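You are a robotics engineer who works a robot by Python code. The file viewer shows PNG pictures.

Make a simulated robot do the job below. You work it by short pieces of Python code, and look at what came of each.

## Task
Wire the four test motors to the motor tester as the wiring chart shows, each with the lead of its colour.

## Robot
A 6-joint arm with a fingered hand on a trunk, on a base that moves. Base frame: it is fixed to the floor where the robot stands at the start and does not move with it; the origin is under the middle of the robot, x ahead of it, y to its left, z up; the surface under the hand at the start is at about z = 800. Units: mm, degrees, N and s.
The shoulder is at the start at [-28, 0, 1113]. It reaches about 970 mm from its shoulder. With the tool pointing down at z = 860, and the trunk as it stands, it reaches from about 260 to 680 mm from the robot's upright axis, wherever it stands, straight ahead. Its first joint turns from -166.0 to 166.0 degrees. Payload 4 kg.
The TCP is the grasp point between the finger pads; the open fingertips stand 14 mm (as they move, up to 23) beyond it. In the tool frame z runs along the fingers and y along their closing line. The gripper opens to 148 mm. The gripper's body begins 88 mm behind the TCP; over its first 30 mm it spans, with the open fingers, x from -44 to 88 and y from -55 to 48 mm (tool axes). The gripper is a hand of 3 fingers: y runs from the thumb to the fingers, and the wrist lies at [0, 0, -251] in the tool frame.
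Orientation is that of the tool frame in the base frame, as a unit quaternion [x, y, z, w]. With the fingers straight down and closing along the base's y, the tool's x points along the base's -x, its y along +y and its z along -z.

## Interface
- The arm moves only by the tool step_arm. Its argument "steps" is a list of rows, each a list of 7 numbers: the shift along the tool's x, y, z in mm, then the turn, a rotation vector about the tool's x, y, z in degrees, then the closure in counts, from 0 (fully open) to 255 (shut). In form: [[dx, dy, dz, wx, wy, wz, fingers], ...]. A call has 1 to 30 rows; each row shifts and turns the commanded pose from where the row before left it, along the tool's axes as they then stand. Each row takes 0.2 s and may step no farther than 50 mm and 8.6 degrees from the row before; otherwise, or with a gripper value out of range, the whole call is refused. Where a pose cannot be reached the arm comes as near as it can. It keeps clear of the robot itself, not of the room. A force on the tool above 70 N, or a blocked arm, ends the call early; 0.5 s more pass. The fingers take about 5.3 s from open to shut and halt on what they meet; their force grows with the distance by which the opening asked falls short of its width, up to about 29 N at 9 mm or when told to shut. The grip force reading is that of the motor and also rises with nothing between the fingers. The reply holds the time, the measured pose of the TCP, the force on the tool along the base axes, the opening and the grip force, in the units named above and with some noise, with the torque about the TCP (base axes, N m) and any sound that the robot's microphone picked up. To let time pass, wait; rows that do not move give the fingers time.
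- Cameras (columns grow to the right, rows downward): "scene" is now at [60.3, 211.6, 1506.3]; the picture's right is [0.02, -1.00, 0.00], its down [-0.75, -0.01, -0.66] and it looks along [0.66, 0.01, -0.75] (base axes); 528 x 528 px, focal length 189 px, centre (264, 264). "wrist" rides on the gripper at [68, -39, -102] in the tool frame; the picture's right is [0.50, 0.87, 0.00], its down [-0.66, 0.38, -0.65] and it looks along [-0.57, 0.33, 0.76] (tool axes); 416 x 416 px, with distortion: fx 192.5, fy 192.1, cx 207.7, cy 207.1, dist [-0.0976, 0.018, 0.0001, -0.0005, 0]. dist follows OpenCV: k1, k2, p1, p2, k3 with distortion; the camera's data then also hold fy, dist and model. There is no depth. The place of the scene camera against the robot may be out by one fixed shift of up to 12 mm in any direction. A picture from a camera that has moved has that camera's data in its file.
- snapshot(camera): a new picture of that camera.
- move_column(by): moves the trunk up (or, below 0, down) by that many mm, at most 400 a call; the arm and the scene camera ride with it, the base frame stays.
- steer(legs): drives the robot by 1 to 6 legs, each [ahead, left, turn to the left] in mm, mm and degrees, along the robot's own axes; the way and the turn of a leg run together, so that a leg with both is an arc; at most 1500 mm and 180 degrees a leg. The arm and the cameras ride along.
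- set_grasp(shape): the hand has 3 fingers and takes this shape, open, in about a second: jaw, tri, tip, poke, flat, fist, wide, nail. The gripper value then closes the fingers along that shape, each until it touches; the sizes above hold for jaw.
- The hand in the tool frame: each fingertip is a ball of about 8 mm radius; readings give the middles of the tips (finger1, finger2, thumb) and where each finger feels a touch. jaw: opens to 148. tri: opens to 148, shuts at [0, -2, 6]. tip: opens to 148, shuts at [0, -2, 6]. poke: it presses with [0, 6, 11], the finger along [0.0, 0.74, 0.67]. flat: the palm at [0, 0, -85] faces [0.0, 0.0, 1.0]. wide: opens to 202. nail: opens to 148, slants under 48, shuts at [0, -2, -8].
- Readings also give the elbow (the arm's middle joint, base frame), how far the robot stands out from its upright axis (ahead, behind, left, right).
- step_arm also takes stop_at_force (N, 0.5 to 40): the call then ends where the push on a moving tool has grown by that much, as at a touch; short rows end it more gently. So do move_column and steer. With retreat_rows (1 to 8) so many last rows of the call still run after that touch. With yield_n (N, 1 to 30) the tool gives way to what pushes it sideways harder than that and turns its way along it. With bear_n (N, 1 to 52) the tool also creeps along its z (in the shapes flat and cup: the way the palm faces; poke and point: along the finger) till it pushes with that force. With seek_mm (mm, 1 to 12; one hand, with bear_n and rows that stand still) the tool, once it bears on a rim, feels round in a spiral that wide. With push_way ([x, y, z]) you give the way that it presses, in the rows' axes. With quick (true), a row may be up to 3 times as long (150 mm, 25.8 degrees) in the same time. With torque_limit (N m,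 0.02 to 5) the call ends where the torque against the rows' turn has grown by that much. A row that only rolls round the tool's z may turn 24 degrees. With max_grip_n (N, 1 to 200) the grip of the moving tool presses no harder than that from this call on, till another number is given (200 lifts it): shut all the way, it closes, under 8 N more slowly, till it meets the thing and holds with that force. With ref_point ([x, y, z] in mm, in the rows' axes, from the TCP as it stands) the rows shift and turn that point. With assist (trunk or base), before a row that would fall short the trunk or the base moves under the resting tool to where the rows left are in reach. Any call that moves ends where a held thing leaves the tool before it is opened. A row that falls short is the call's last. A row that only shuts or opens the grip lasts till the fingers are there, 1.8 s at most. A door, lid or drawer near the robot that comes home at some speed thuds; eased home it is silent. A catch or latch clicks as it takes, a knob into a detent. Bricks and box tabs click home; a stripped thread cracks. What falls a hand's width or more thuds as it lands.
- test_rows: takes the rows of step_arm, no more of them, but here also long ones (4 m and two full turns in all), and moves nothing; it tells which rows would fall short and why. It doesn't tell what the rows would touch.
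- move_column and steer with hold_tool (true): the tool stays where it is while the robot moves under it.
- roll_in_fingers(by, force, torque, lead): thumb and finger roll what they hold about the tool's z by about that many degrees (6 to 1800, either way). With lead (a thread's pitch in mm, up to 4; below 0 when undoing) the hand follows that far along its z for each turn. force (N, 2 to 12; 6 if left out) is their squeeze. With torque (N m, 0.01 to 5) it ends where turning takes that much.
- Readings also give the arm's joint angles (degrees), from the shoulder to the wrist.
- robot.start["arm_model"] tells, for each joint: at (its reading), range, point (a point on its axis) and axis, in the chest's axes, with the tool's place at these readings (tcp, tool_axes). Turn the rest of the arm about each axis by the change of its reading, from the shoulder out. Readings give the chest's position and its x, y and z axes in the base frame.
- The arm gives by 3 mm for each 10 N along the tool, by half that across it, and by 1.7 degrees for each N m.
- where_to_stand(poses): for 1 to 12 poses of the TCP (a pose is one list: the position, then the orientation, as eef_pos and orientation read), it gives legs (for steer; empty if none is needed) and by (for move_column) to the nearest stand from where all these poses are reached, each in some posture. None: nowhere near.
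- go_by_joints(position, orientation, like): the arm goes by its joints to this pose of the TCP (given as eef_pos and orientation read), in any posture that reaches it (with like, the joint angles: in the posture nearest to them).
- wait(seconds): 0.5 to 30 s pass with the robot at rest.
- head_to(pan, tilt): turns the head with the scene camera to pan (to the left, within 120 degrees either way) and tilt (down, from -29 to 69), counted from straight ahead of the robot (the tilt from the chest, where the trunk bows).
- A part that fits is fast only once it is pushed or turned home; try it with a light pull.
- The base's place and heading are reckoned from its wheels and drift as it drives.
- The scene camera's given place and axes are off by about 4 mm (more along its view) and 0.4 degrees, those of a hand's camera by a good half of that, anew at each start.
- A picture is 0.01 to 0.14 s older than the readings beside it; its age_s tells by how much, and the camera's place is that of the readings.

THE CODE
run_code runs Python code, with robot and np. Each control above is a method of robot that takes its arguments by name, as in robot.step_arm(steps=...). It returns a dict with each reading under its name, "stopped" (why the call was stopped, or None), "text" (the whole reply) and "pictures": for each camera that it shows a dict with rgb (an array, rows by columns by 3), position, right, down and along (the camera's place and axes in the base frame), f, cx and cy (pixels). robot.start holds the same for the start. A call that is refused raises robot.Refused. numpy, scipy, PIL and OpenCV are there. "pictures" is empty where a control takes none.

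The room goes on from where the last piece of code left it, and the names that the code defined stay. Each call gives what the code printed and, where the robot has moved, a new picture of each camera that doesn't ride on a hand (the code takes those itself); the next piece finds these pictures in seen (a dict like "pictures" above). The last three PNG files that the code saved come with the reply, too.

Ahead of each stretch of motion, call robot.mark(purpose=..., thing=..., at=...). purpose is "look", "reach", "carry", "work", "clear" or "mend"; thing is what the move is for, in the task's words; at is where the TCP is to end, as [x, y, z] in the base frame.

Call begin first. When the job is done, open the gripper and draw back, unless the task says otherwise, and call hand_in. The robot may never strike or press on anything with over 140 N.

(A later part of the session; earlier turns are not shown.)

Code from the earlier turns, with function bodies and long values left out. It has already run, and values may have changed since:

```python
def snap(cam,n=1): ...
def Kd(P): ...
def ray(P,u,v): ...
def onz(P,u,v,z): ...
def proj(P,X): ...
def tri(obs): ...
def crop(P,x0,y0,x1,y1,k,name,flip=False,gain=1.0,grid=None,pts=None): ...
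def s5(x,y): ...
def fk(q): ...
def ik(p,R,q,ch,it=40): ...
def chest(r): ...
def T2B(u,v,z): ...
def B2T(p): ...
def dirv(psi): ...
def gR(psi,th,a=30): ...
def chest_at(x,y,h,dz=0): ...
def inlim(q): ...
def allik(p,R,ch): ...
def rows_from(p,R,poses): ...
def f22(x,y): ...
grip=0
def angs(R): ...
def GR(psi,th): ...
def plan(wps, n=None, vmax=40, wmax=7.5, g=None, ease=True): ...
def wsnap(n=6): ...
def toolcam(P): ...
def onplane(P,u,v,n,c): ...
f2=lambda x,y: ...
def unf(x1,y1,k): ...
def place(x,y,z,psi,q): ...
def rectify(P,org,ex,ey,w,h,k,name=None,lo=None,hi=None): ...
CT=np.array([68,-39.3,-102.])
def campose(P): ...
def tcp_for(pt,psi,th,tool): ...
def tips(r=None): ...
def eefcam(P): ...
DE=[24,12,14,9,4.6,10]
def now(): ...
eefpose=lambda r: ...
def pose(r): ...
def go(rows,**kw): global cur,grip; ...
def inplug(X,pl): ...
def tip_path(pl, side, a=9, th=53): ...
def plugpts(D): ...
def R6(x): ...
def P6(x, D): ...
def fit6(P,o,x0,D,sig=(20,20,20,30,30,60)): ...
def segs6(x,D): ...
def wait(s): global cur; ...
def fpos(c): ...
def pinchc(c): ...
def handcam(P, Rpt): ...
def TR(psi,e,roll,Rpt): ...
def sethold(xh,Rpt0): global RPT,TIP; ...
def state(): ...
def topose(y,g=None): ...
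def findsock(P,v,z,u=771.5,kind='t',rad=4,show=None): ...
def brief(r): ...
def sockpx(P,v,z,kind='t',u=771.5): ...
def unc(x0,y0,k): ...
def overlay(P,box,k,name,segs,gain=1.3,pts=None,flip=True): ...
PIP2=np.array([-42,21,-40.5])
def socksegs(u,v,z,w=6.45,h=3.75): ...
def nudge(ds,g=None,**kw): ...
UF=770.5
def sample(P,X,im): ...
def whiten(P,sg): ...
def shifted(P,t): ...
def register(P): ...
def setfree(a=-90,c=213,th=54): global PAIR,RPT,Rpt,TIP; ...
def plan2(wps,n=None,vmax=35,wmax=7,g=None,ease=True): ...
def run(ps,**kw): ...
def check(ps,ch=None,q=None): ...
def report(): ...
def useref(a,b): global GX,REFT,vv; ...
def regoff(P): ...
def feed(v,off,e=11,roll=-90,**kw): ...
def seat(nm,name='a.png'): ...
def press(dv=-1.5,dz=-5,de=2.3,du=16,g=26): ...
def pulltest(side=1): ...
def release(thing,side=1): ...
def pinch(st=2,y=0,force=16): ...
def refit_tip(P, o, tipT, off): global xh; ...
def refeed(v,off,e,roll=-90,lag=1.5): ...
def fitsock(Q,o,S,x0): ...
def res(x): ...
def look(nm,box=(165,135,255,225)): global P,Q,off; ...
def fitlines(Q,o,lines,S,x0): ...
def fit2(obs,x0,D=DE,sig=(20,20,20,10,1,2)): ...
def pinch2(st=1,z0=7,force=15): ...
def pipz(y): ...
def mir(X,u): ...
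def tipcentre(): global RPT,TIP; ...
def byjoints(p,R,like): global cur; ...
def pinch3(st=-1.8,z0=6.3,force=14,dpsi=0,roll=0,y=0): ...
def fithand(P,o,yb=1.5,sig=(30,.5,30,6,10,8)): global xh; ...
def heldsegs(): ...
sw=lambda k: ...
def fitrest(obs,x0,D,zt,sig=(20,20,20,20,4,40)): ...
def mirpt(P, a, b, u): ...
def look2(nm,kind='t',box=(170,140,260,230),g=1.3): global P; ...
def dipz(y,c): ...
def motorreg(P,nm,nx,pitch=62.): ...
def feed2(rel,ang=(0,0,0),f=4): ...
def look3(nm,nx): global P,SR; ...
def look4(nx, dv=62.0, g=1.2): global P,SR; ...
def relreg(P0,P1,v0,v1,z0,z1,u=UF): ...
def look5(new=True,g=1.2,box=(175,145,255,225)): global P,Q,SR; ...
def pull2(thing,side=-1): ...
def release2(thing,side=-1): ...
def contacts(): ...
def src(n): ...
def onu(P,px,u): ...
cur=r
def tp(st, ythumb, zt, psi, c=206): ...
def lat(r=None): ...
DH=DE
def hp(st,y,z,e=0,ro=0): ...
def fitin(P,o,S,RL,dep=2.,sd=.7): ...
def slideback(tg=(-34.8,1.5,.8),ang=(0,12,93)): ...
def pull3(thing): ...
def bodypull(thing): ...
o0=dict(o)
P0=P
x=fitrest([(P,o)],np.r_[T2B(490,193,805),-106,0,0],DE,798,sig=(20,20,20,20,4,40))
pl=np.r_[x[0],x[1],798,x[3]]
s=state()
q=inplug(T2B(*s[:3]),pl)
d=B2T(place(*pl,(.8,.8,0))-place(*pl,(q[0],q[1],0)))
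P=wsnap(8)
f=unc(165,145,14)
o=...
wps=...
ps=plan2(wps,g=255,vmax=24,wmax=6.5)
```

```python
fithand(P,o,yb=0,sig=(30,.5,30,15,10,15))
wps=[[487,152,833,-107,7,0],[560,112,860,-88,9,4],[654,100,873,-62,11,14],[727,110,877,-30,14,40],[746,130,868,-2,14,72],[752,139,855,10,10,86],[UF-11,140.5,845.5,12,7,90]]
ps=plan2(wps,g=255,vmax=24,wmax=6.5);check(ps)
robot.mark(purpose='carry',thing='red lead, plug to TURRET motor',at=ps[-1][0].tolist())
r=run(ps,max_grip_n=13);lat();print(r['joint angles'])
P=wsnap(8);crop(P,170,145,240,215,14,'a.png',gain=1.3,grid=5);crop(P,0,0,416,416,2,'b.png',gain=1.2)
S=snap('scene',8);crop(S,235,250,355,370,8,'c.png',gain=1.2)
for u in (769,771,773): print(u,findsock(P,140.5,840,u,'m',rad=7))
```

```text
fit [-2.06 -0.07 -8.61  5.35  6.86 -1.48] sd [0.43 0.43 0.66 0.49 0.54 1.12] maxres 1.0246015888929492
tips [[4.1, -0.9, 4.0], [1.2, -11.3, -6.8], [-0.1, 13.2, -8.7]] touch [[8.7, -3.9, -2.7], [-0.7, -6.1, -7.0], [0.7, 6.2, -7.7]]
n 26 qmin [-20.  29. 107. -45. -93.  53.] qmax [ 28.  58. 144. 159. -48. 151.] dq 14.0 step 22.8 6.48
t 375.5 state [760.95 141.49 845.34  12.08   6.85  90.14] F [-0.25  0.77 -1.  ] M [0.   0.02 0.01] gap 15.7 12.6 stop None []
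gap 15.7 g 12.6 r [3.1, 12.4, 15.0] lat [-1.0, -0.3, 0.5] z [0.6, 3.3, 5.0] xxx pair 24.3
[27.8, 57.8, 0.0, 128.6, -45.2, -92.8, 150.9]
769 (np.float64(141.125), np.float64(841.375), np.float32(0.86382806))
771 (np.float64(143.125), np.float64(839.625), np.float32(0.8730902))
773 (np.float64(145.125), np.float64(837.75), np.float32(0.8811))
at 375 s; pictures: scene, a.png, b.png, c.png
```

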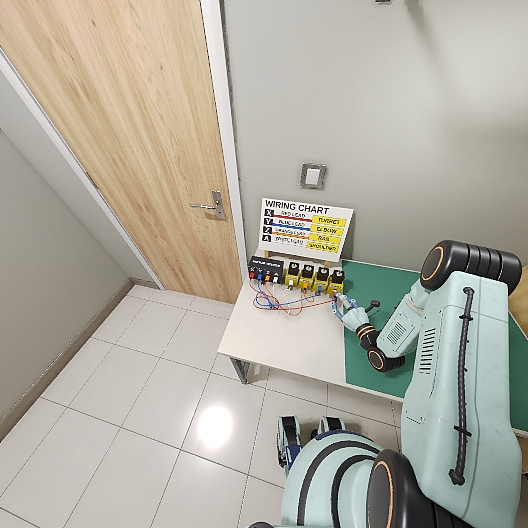

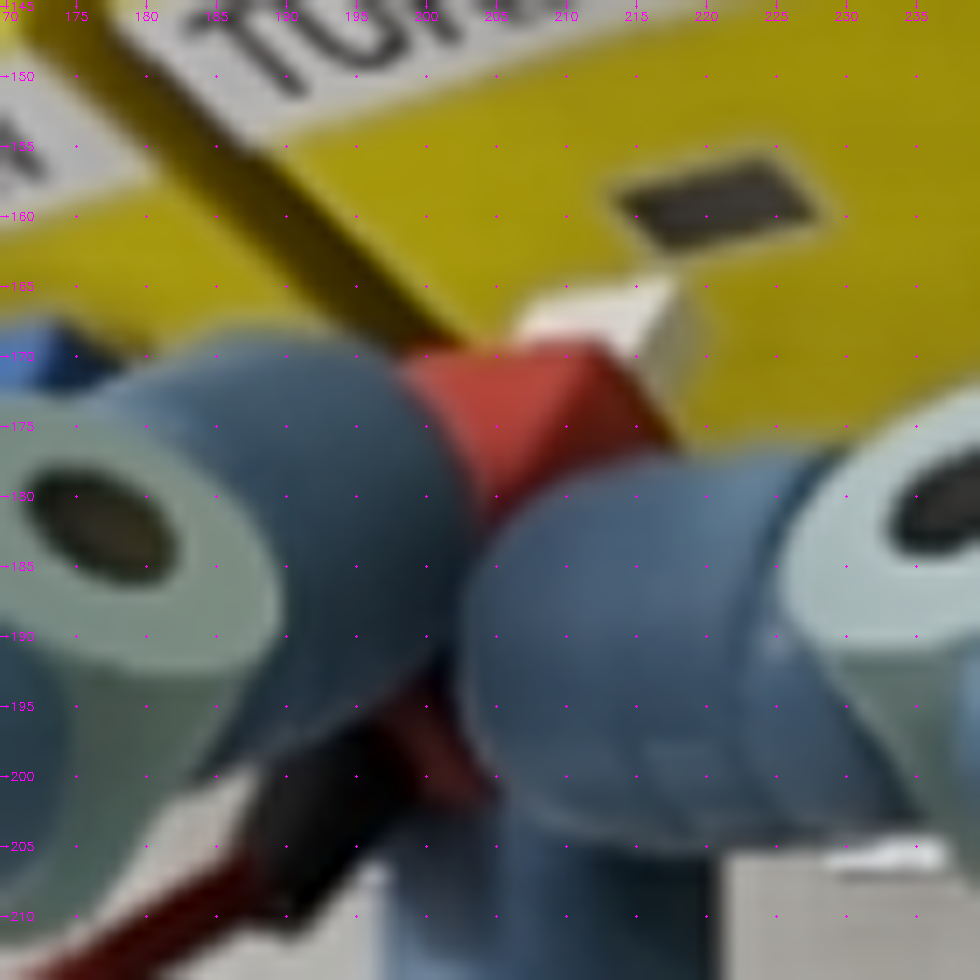

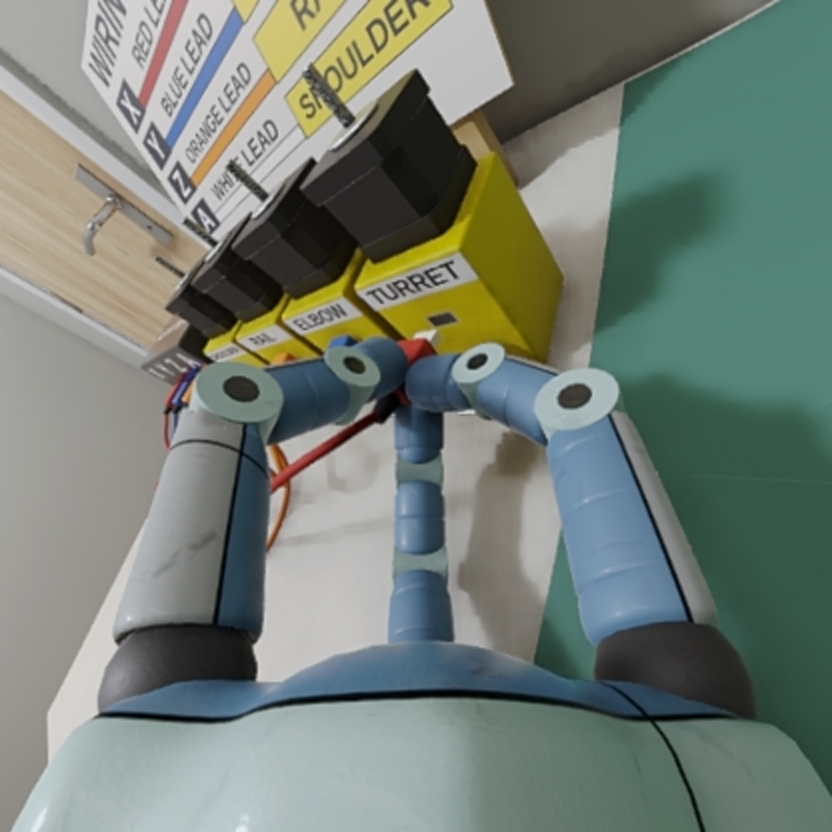

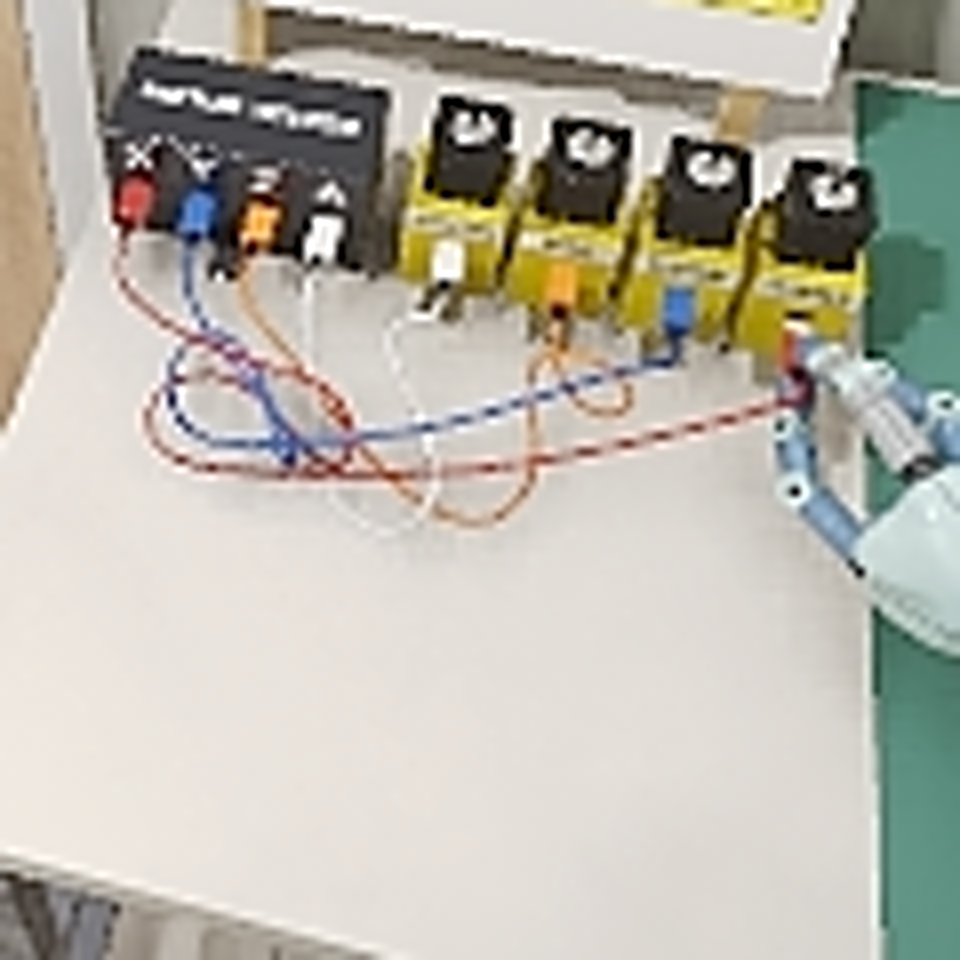

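```python
f=unc(170,145,14)
for u in (769,771,773):
    s_=findsock(P,140.5,840,u,'m',rad=7);print(u,onu(P,f(62,313),u-1)-[u,s_[0],s_[1]])
o={'tFL':f(598,330),'bFL':f(395,348),'tRL':f(385,688),'tRR':f(497,818),'mL':f(685,272),'mR':f(722,335),'nL':f(532,297),'rel':f(262,900)}
SR=np.r_[770.7,findsock(P,140.5,840,770.7,'m',rad=7)[:2]];print(SR)
for yb in (-1,1.5,.3):
    fithand(P,o,yb=yb,sig=(30,.5,30,15,10,15));contacts();print(state(),state()[:3]-SR)
overlay(P,(170,145,240,215),14,'a.png',heldsegs()+socksegs(*SR),flip=False,gain=1.3)
```

```text
769 [-1.  52.8  6.6]
771 [-1.   53.98  6.66]
773 [-1.   55.16  6.84]
[770.7  142.88 839.88]
fit [ -2.33  -0.42 -12.26   1.8    4.17   2.92] sd [0.43 0.43 0.68 0.48 0.58 1.16] maxres 1.128518264239574
tips [[2.3, 1.0, 2.2], [-0.8, -10.9, -6.7], [-0.1, 13.2, -8.7]] touch [[4.8, -2.7, -4.4], [0.1, -5.3, -7.9], [0.7, 7.5, -8.5]]
in plug: tips [[4.7, 1.6, 15.8], [1.8, -10.7, 7.2], [3.4, 13.4, 4.2]] touch [[7.5, -2.5, 9.6], [3.0, -5.1, 5.9], [4.1, 7.6, 4.7]]
[760.71 143.68 843.05   9.47  10.46  94.49] [-9.99  0.8   3.17]
fit [-3.98  1.43 -9.59  0.63  5.48  2.85] sd [0.42 0.43 0.67 0.47 0.55 1.12] maxres 1.497646894882564
tips [[2.3, 1.0, 2.2], [-0.8, -10.9, -6.7], [-0.1, 13.2, -8.7]] touch [[4.8, -2.7, -4.4], [0.1, -5.3, -7.9], [0.7, 7.5, -8.5]]
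in plug: tips [[6.2, -0.3, 13.5], [3.8, -12.6, 4.9], [4.9, 11.4, 1.9]] touch [[9.3, -4.3, 7.3], [4.8, -7.0, 3.6], [5.7, 5.7, 2.3]]
[759.08 141.92 844.53  10.84  11.58  94.78] [-11.62  -0.96   4.66]
fit [ -3.19   0.54 -10.86   1.19   4.85   2.88] sd [0.43 0.43 0.68 0.47 0.56 1.14] maxres 1.318563071208473
tips [[2.3, 1.0, 2.2], [-0.8, -10.9, -6.7], [-0.1, 13.2, -8.7]] touch [[4.8, -2.7, -4.4], [0.1, -5.3, -7.9], [0.7, 7.5, -8.5]]
in plug: tips [[5.4, 0.6, 14.5], [2.8, -11.7, 6.0], [4.2, 12.3, 3.0]] touch [[8.4, -3.5, 8.4], [3.9, -6.1, 4.7], [4.9, 6.6, 3.4]]
[759.86 142.76 843.82  10.18  11.05  94.63] [-10.84  -0.12   3.95]
at 375 s; pictures: a.png
```

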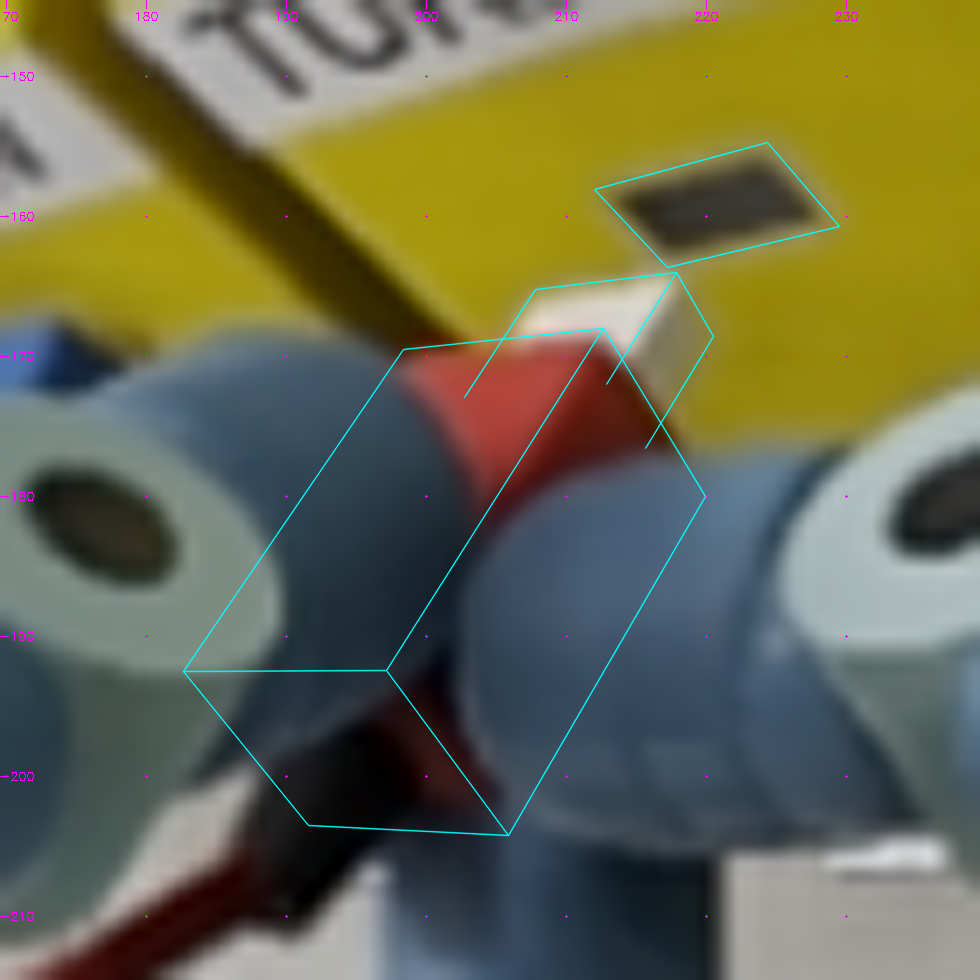

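```python
SR0=SR.copy();Pref=P;VR=(-25,28);RL=90
robot.mark(purpose='work',thing='red lead, plug into TURRET motor',at=topose([*(SR+[9,0,0]),12,10,90])[0].tolist())
r=feed2([-10.9,-.2,4.1],(1.5,-1,-4.5),f=3.5)
look5();lat();print(state())
overlay(P,(180,150,235,210),16,'b.png',segs6([*T2B(*(SR-[31,0,0])),12,0,90],DH),flip=False,gain=1.3)
```

```text
t 377.2 state [769.98 142.01 840.6   11.68  10.44  90.06] F [-1.57  0.33  0.2 ] M [0.04 0.02 0.05] gap 16.1 12.5 stop stopped in row 6: the force on the tool changed by as much as was asked; the commanded pose now lies on the row's line, as far along as the tool got []
relreg [ 0.96  0.64 -0.44] rms 0.21
state [ 0.24 -0.23  0.28] tips [[-28.7, -14.0, 6.5], [-32.5, -4.9, -5.2], [-27.5, -2.4, 16.9]] [[3.1, 0.8, -0.4], [-10.6, 6.5, 3.3], [-0.1, -13.7, 4.4]] [[-1.7, 0.8, 5.7], [-7.5, 0.8, 4.6], [-1.9, -9.0, 4.9]] pip [-85.03 -11.47 -22.93]
gap 16.1 g 12.5 r [3.1, 12.4, 13.7] lat [-0.9, -0.3, -0.1] z [-0.4, 3.3, 4.4] xxx pair 22.8
[769.98 142.01 840.6   11.68  10.44  90.06]
at 377 s; pictures: scene, a.png, b.png
```

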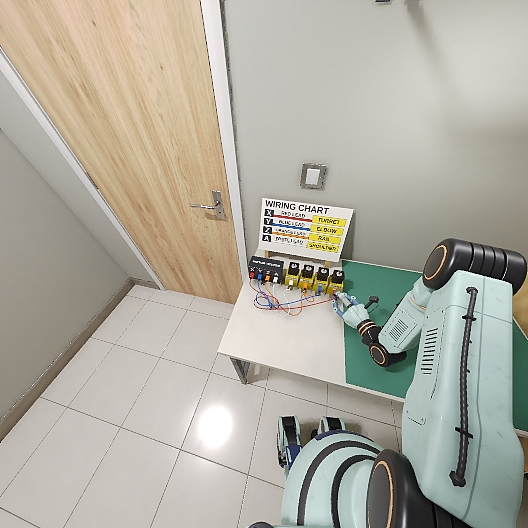

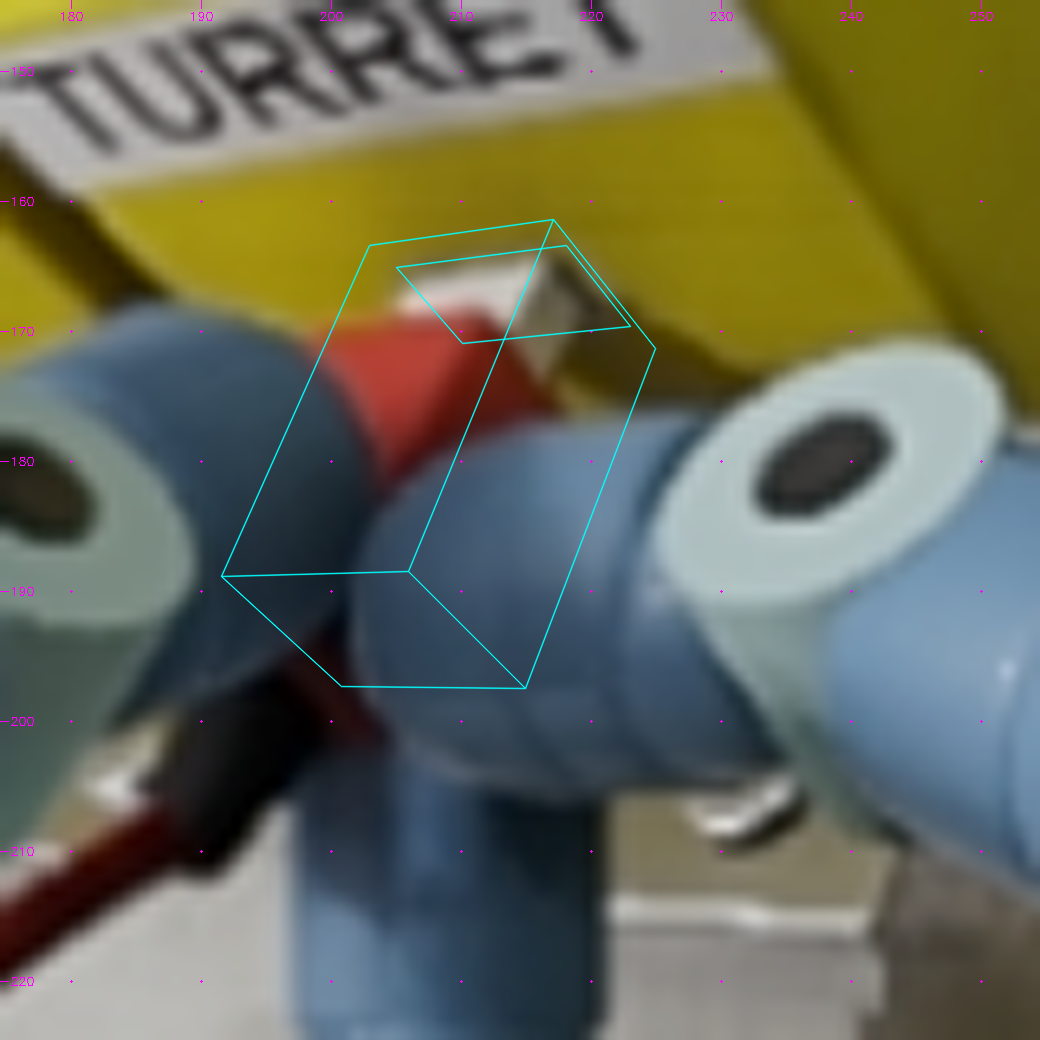

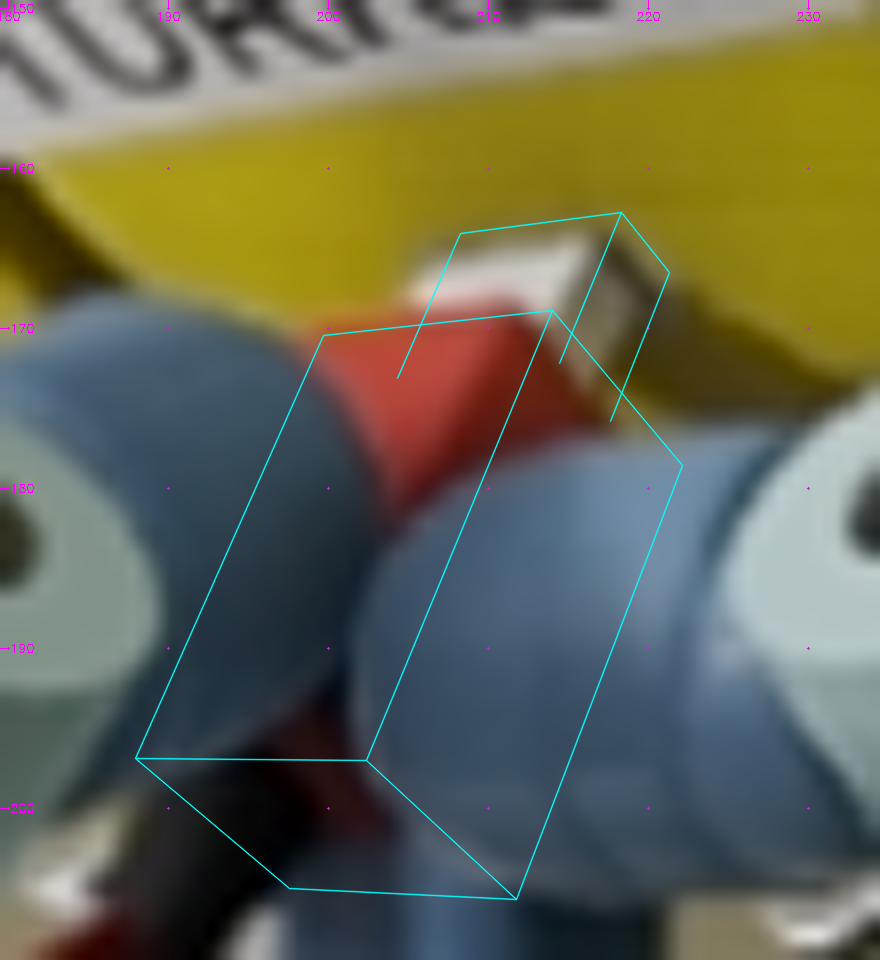

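```python
f=unc(180,150,16)
c=[onu(P,f(*q),SR[0])-SR for q in ((597,233),(430,255),(634,298))];print(c)
off=(c[1]+c[2])/2;print(off)
assert abs(off[1])<2.5 and abs(off[2])<2
r=nudge([(-1.5,-off[1]*.3,-off[2]*.3),(-1.8,-off[1]-.3,-off[2]-.3,0,-.7),(-1,-off[1]-.4,-off[2]-.4,0,-1)])
r=nudge([(1.5,0,0),(3,0,-.1),(4.5,0,-.4),(6,0,-.8)],stop_at_force=4)
look5();lat();print(state())
overlay(P,(180,150,235,210),16,'b.png',segs6([*T2B(*(SR-[31,0,0])),12,0,90],DH),flip=False,gain=1.3)
```

```text
[array([ 0.  , -4.95,  3.19]), array([0.  , 5.44, 3.15]), array([ 0.  , -4.09, -1.63])]
[0.   0.68 0.76]
t 378.3 state [769.81 142.06 838.61  11.48   9.35  89.9 ] F [-1.05  0.84  1.1 ] M [ 0.02 -0.05  0.01] gap 16.8 13.0 stop None []
t 379.6 state [770.55 140.8  838.76  11.64   9.43  89.88] F [-1.3  -0.34  0.4 ] M [ 0.02 -0.04  0.02] gap 16.8 12.8 stop stopped in row 4: the force on the tool changed by as much as was asked; the commanded pose now lies on the row's line, as far along as the tool got []
relreg [1.07 0.89 0.31] rms 0.19
state [ 0.92 -1.19 -0.8 ] tips [[-28.6, -15.5, 5.3], [-31.8, -5.9, -6.8], [-27.2, -3.3, 15.4]] [[3.4, 0.7, -1.2], [-10.6, 6.5, 3.3], [-0.1, -13.7, 4.4]] [[-1.8, 1.1, 5.9], [-7.8, 1.5, 3.7], [-2.3, -8.4, 5.3]] pip [-83.93 -12.5  -25.47]
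gap 16.8 g 12.8 r [3.3, 12.4, 13.7] lat [-1.1, -0.3, -0.1] z [-1.2, 3.3, 4.4] xxx pair 22.8
[770.55 140.8  838.76  11.64   9.43  89.88]
at 380 s; pictures: scene, a.png, b.png
```

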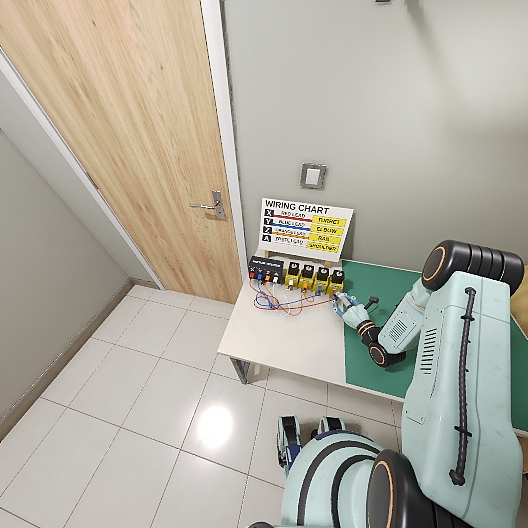

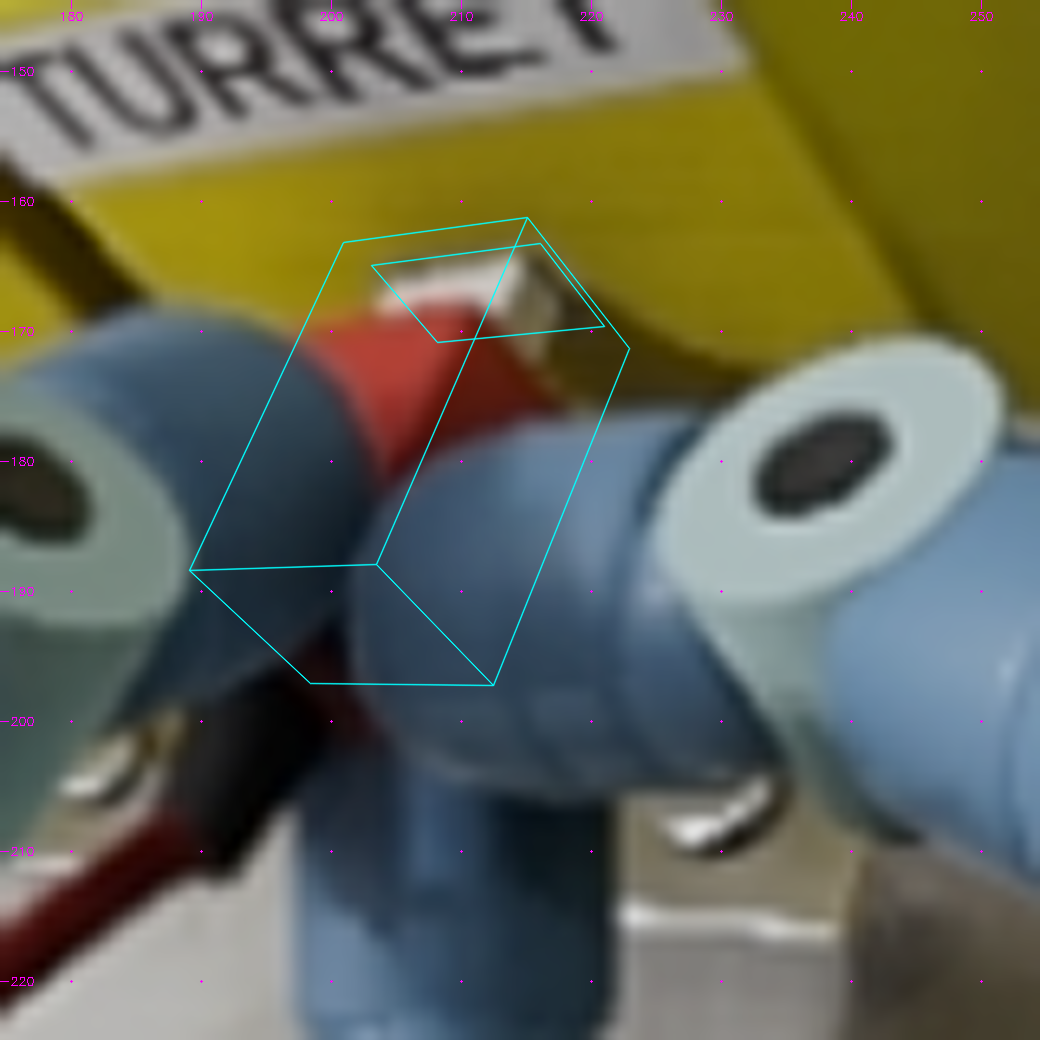

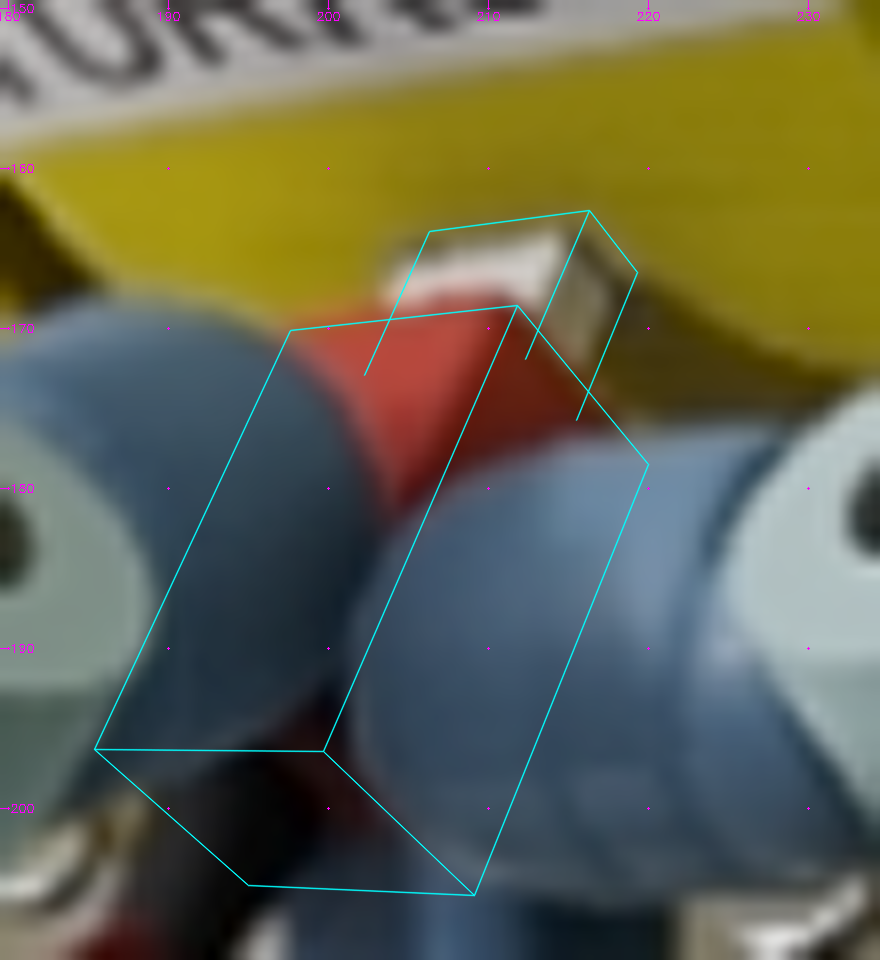

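```python
tipcentre();print(state())
r=nudge([(1.6,0,-1.2,0,.7,0),(2.6,0,-2.8,0,1.6,0),(3.4,0,-4.2,0,2.4,0),(3.9,0,-4.8,0,2.8,0),(3.9,0,-4.8,0,2.8,0)],max_grip_n=12)
look5();lat();print(state())
overlay(P,(175,150,235,210),16,'b.png',segs6([*T2B(*(SR-[31,0,0])),12,0,90],DH),flip=False,gain=1.4)
```

```text
[740.18 137.4  843.84   6.65  10.32  86.19]
t 380.9 state [741.03 138.31 839.93   6.92  12.62  86.51] F [-7.24 -1.83  4.8 ] M [ 0.06 -0.11  0.07] gap 16.8 12.0 stop None []
relreg [ 1.04 -0.13  1.19] rms 0.19
state [-28.63  -4.7    1.24] tips [[-26.2, -15.8, 2.0], [-29.8, -4.6, -9.9], [-25.9, -3.5, 12.2]] [[4.3, 1.0, 0.0], [-10.7, 6.1, 5.3], [-0.1, -13.7, 4.4]] [[2.6, -3.6, 6.6], [-8.9, 2.0, 2.7], [-1.5, -8.8, 4.9]] pip [-84.21 -12.55 -26.42]
gap 16.8 g 12.0 r [4.2, 12.3, 13.7] lat [-1.3, 0.1, -0.1] z [0.0, 5.3, 4.4] xxx pair 22.5
[741.03 138.31 839.93   6.92  12.62  86.51]
at 381 s; pictures: scene, a.png, b.png
```

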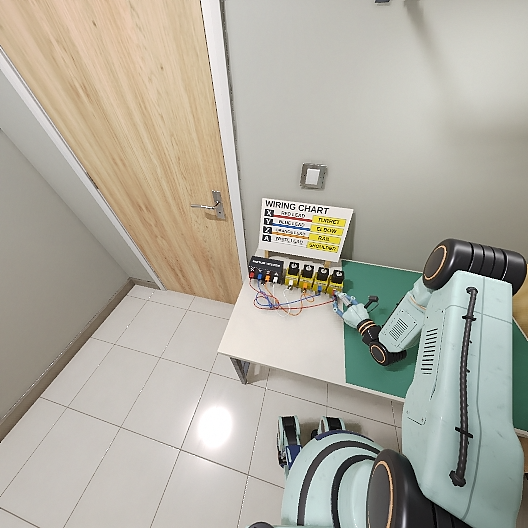

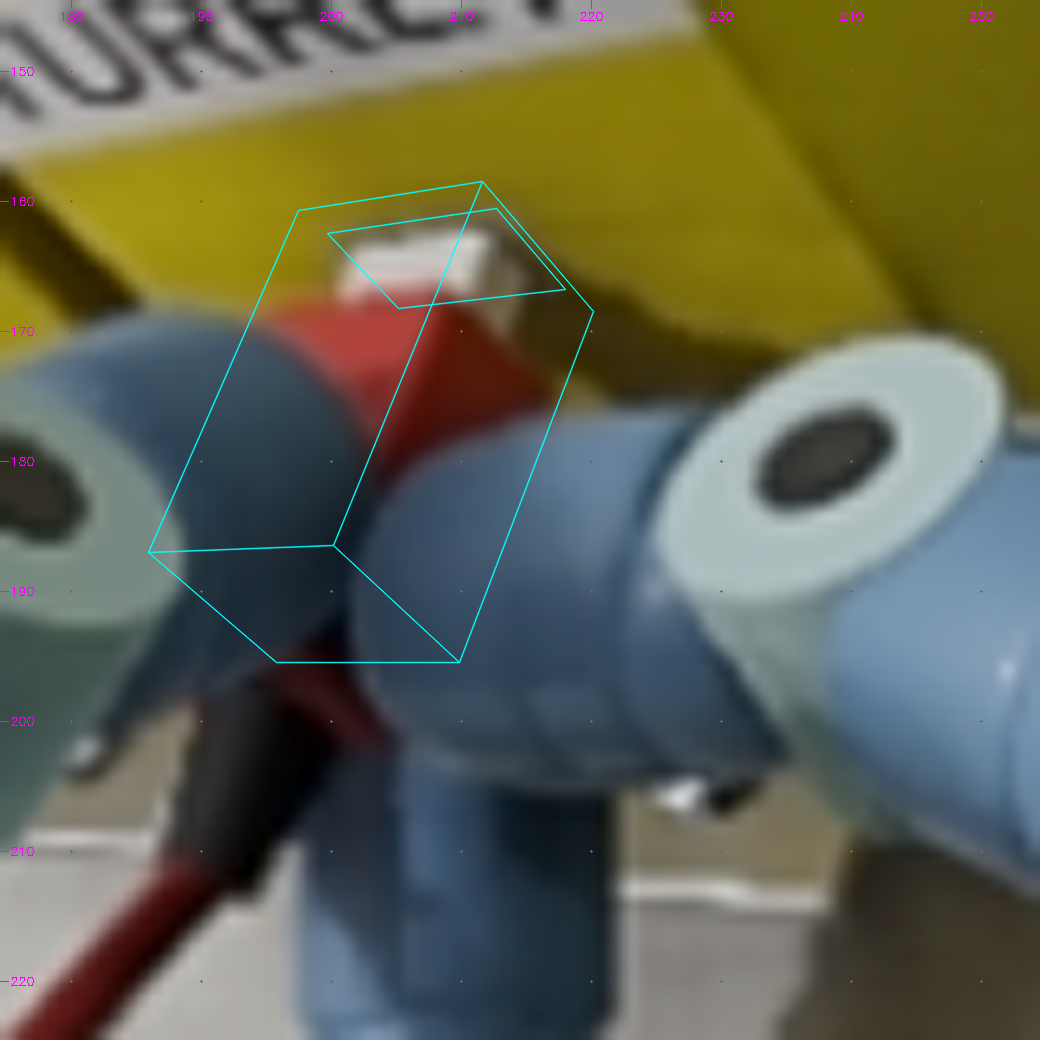

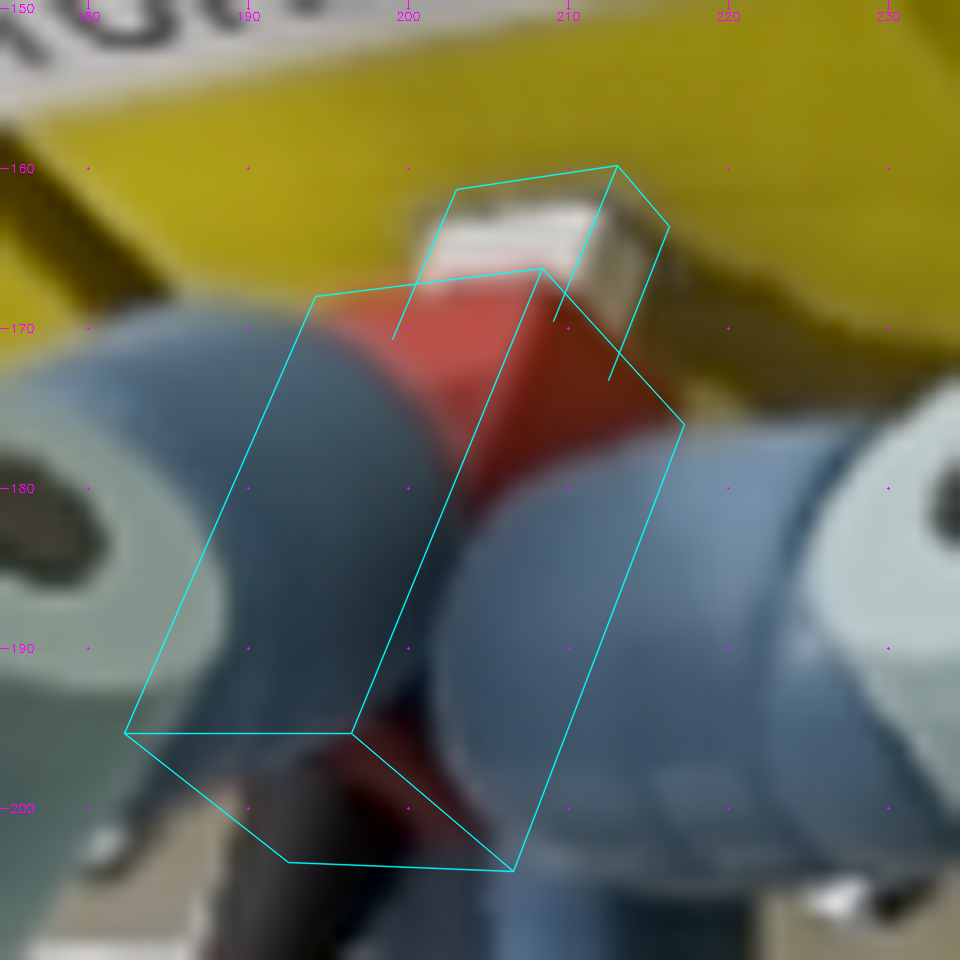

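```python
s=state()
ps=[topose(s+np.r_[q],g) for q,g in [((0,-.3,.8,0,.7,0),255),((0,-.3,.8,0,.7,0),212),((0,-.3,.8,0,.7,0),212)]]
r=run(ps);lat()
look5();print(state())
overlay(P,(175,150,235,210),16,'b.png',segs6([*T2B(*(SR-[31,0,0])),12,0,90],DH),flip=False,gain=1.4)
```

```text
t 382.0 state [745.68 137.84 838.37   6.89  13.61  86.28] F [-0.4   0.29 -0.38] M [-0.   -0.01  0.04] gap 23.8 0.0 stop None []
gap 23.8 g 0.0 r [7.9, 16.6, 17.2] lat [-0.4, -0.9, 0.3] z [-0.6, 5.6, 4.3] --- pair 29.9
relreg [-0.23  0.77  1.63] rms 0.21
state [-25.25  -4.27   0.12] tips [[-21.7, -18.8, -0.2], [-28.0, -3.1, -15.0], [-22.4, -1.8, 14.4]] [[7.0, 3.6, -0.6], [-13.9, 9.1, 5.6], [0.3, -17.2, 4.3]] None pip [-81.3  -12.19 -26.53]
[745.68 137.84 838.37   6.89  13.61  86.28]
at 382 s; pictures: scene, a.png, b.png
```

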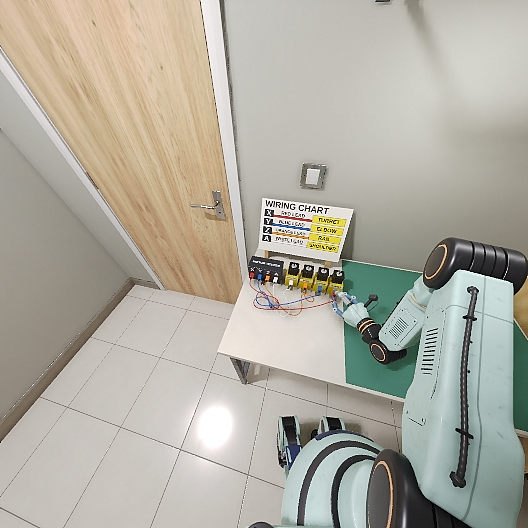

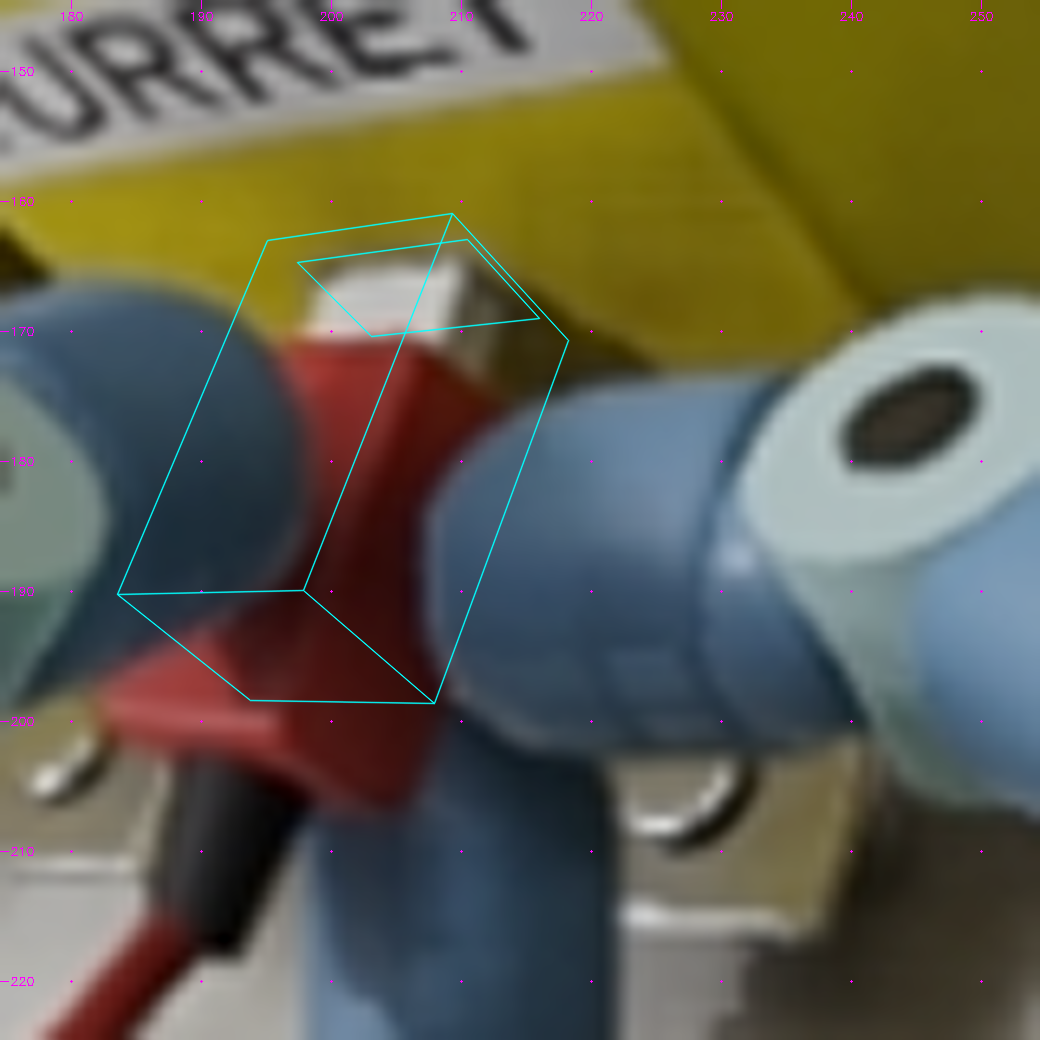

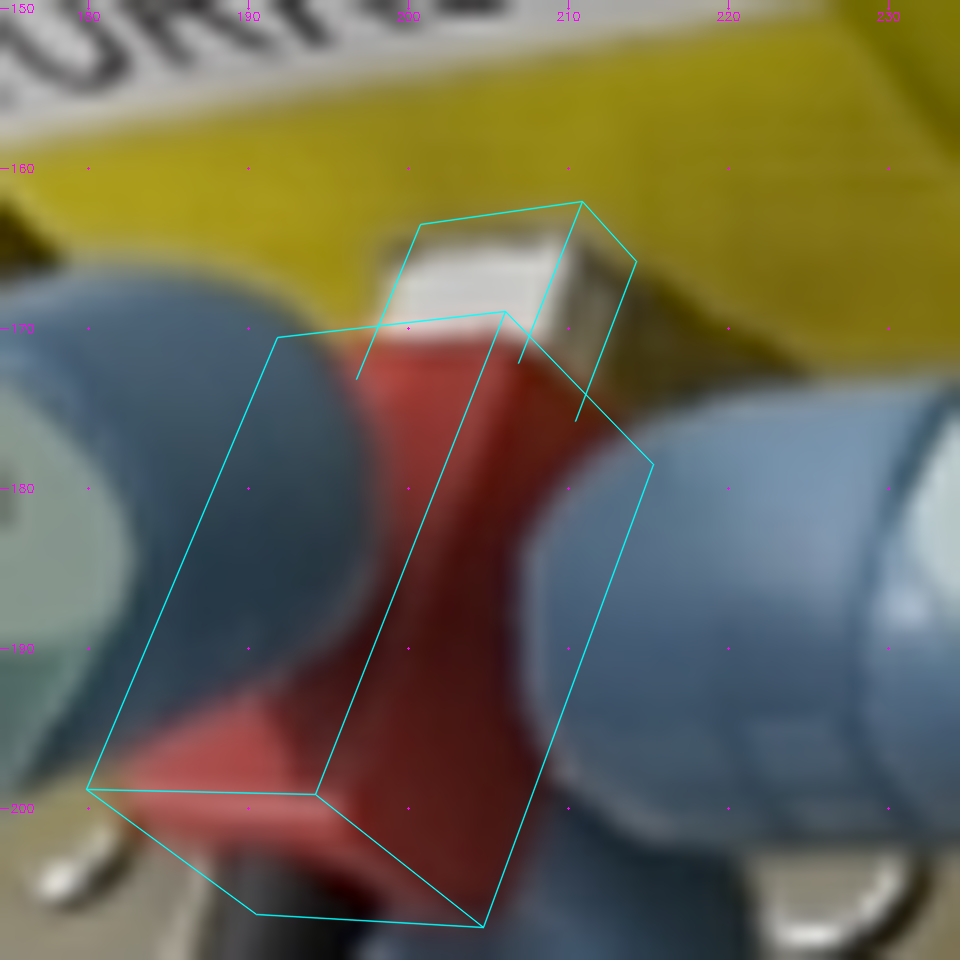

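```python
lat();print(state(),grip,cur['force'],cur.get('mean force'))
look5()
from PIL import Image
Image.fromarray(P['rgb']).resize((1040,1040),Image.BICUBIC).save('b.png')
```

```text
gap 23.8 g 0.0 r [7.9, 16.6, 17.2] lat [-0.4, -0.9, 0.3] z [-0.6, 5.6, 4.3] --- pair 29.9
[745.68 137.84 838.37   6.89  13.61  86.28] 212.0 [0.1, -0.2, -1.2] [-0.45, 0.2, -0.38]
relreg [-0.23  0.77  1.63] rms 0.21
state [-25.25  -4.26   0.12] tips [[-21.7, -18.8, -0.2], [-28.0, -3.1, -15.0], [-22.4, -1.8, 14.3]] [[7.0, 3.6, -0.6], [-13.9, 9.1, 5.6], [0.3, -17.2, 4.3]] None pip [-81.3  -12.19 -26.53]
at 382 s; pictures: a.png, b.png
```

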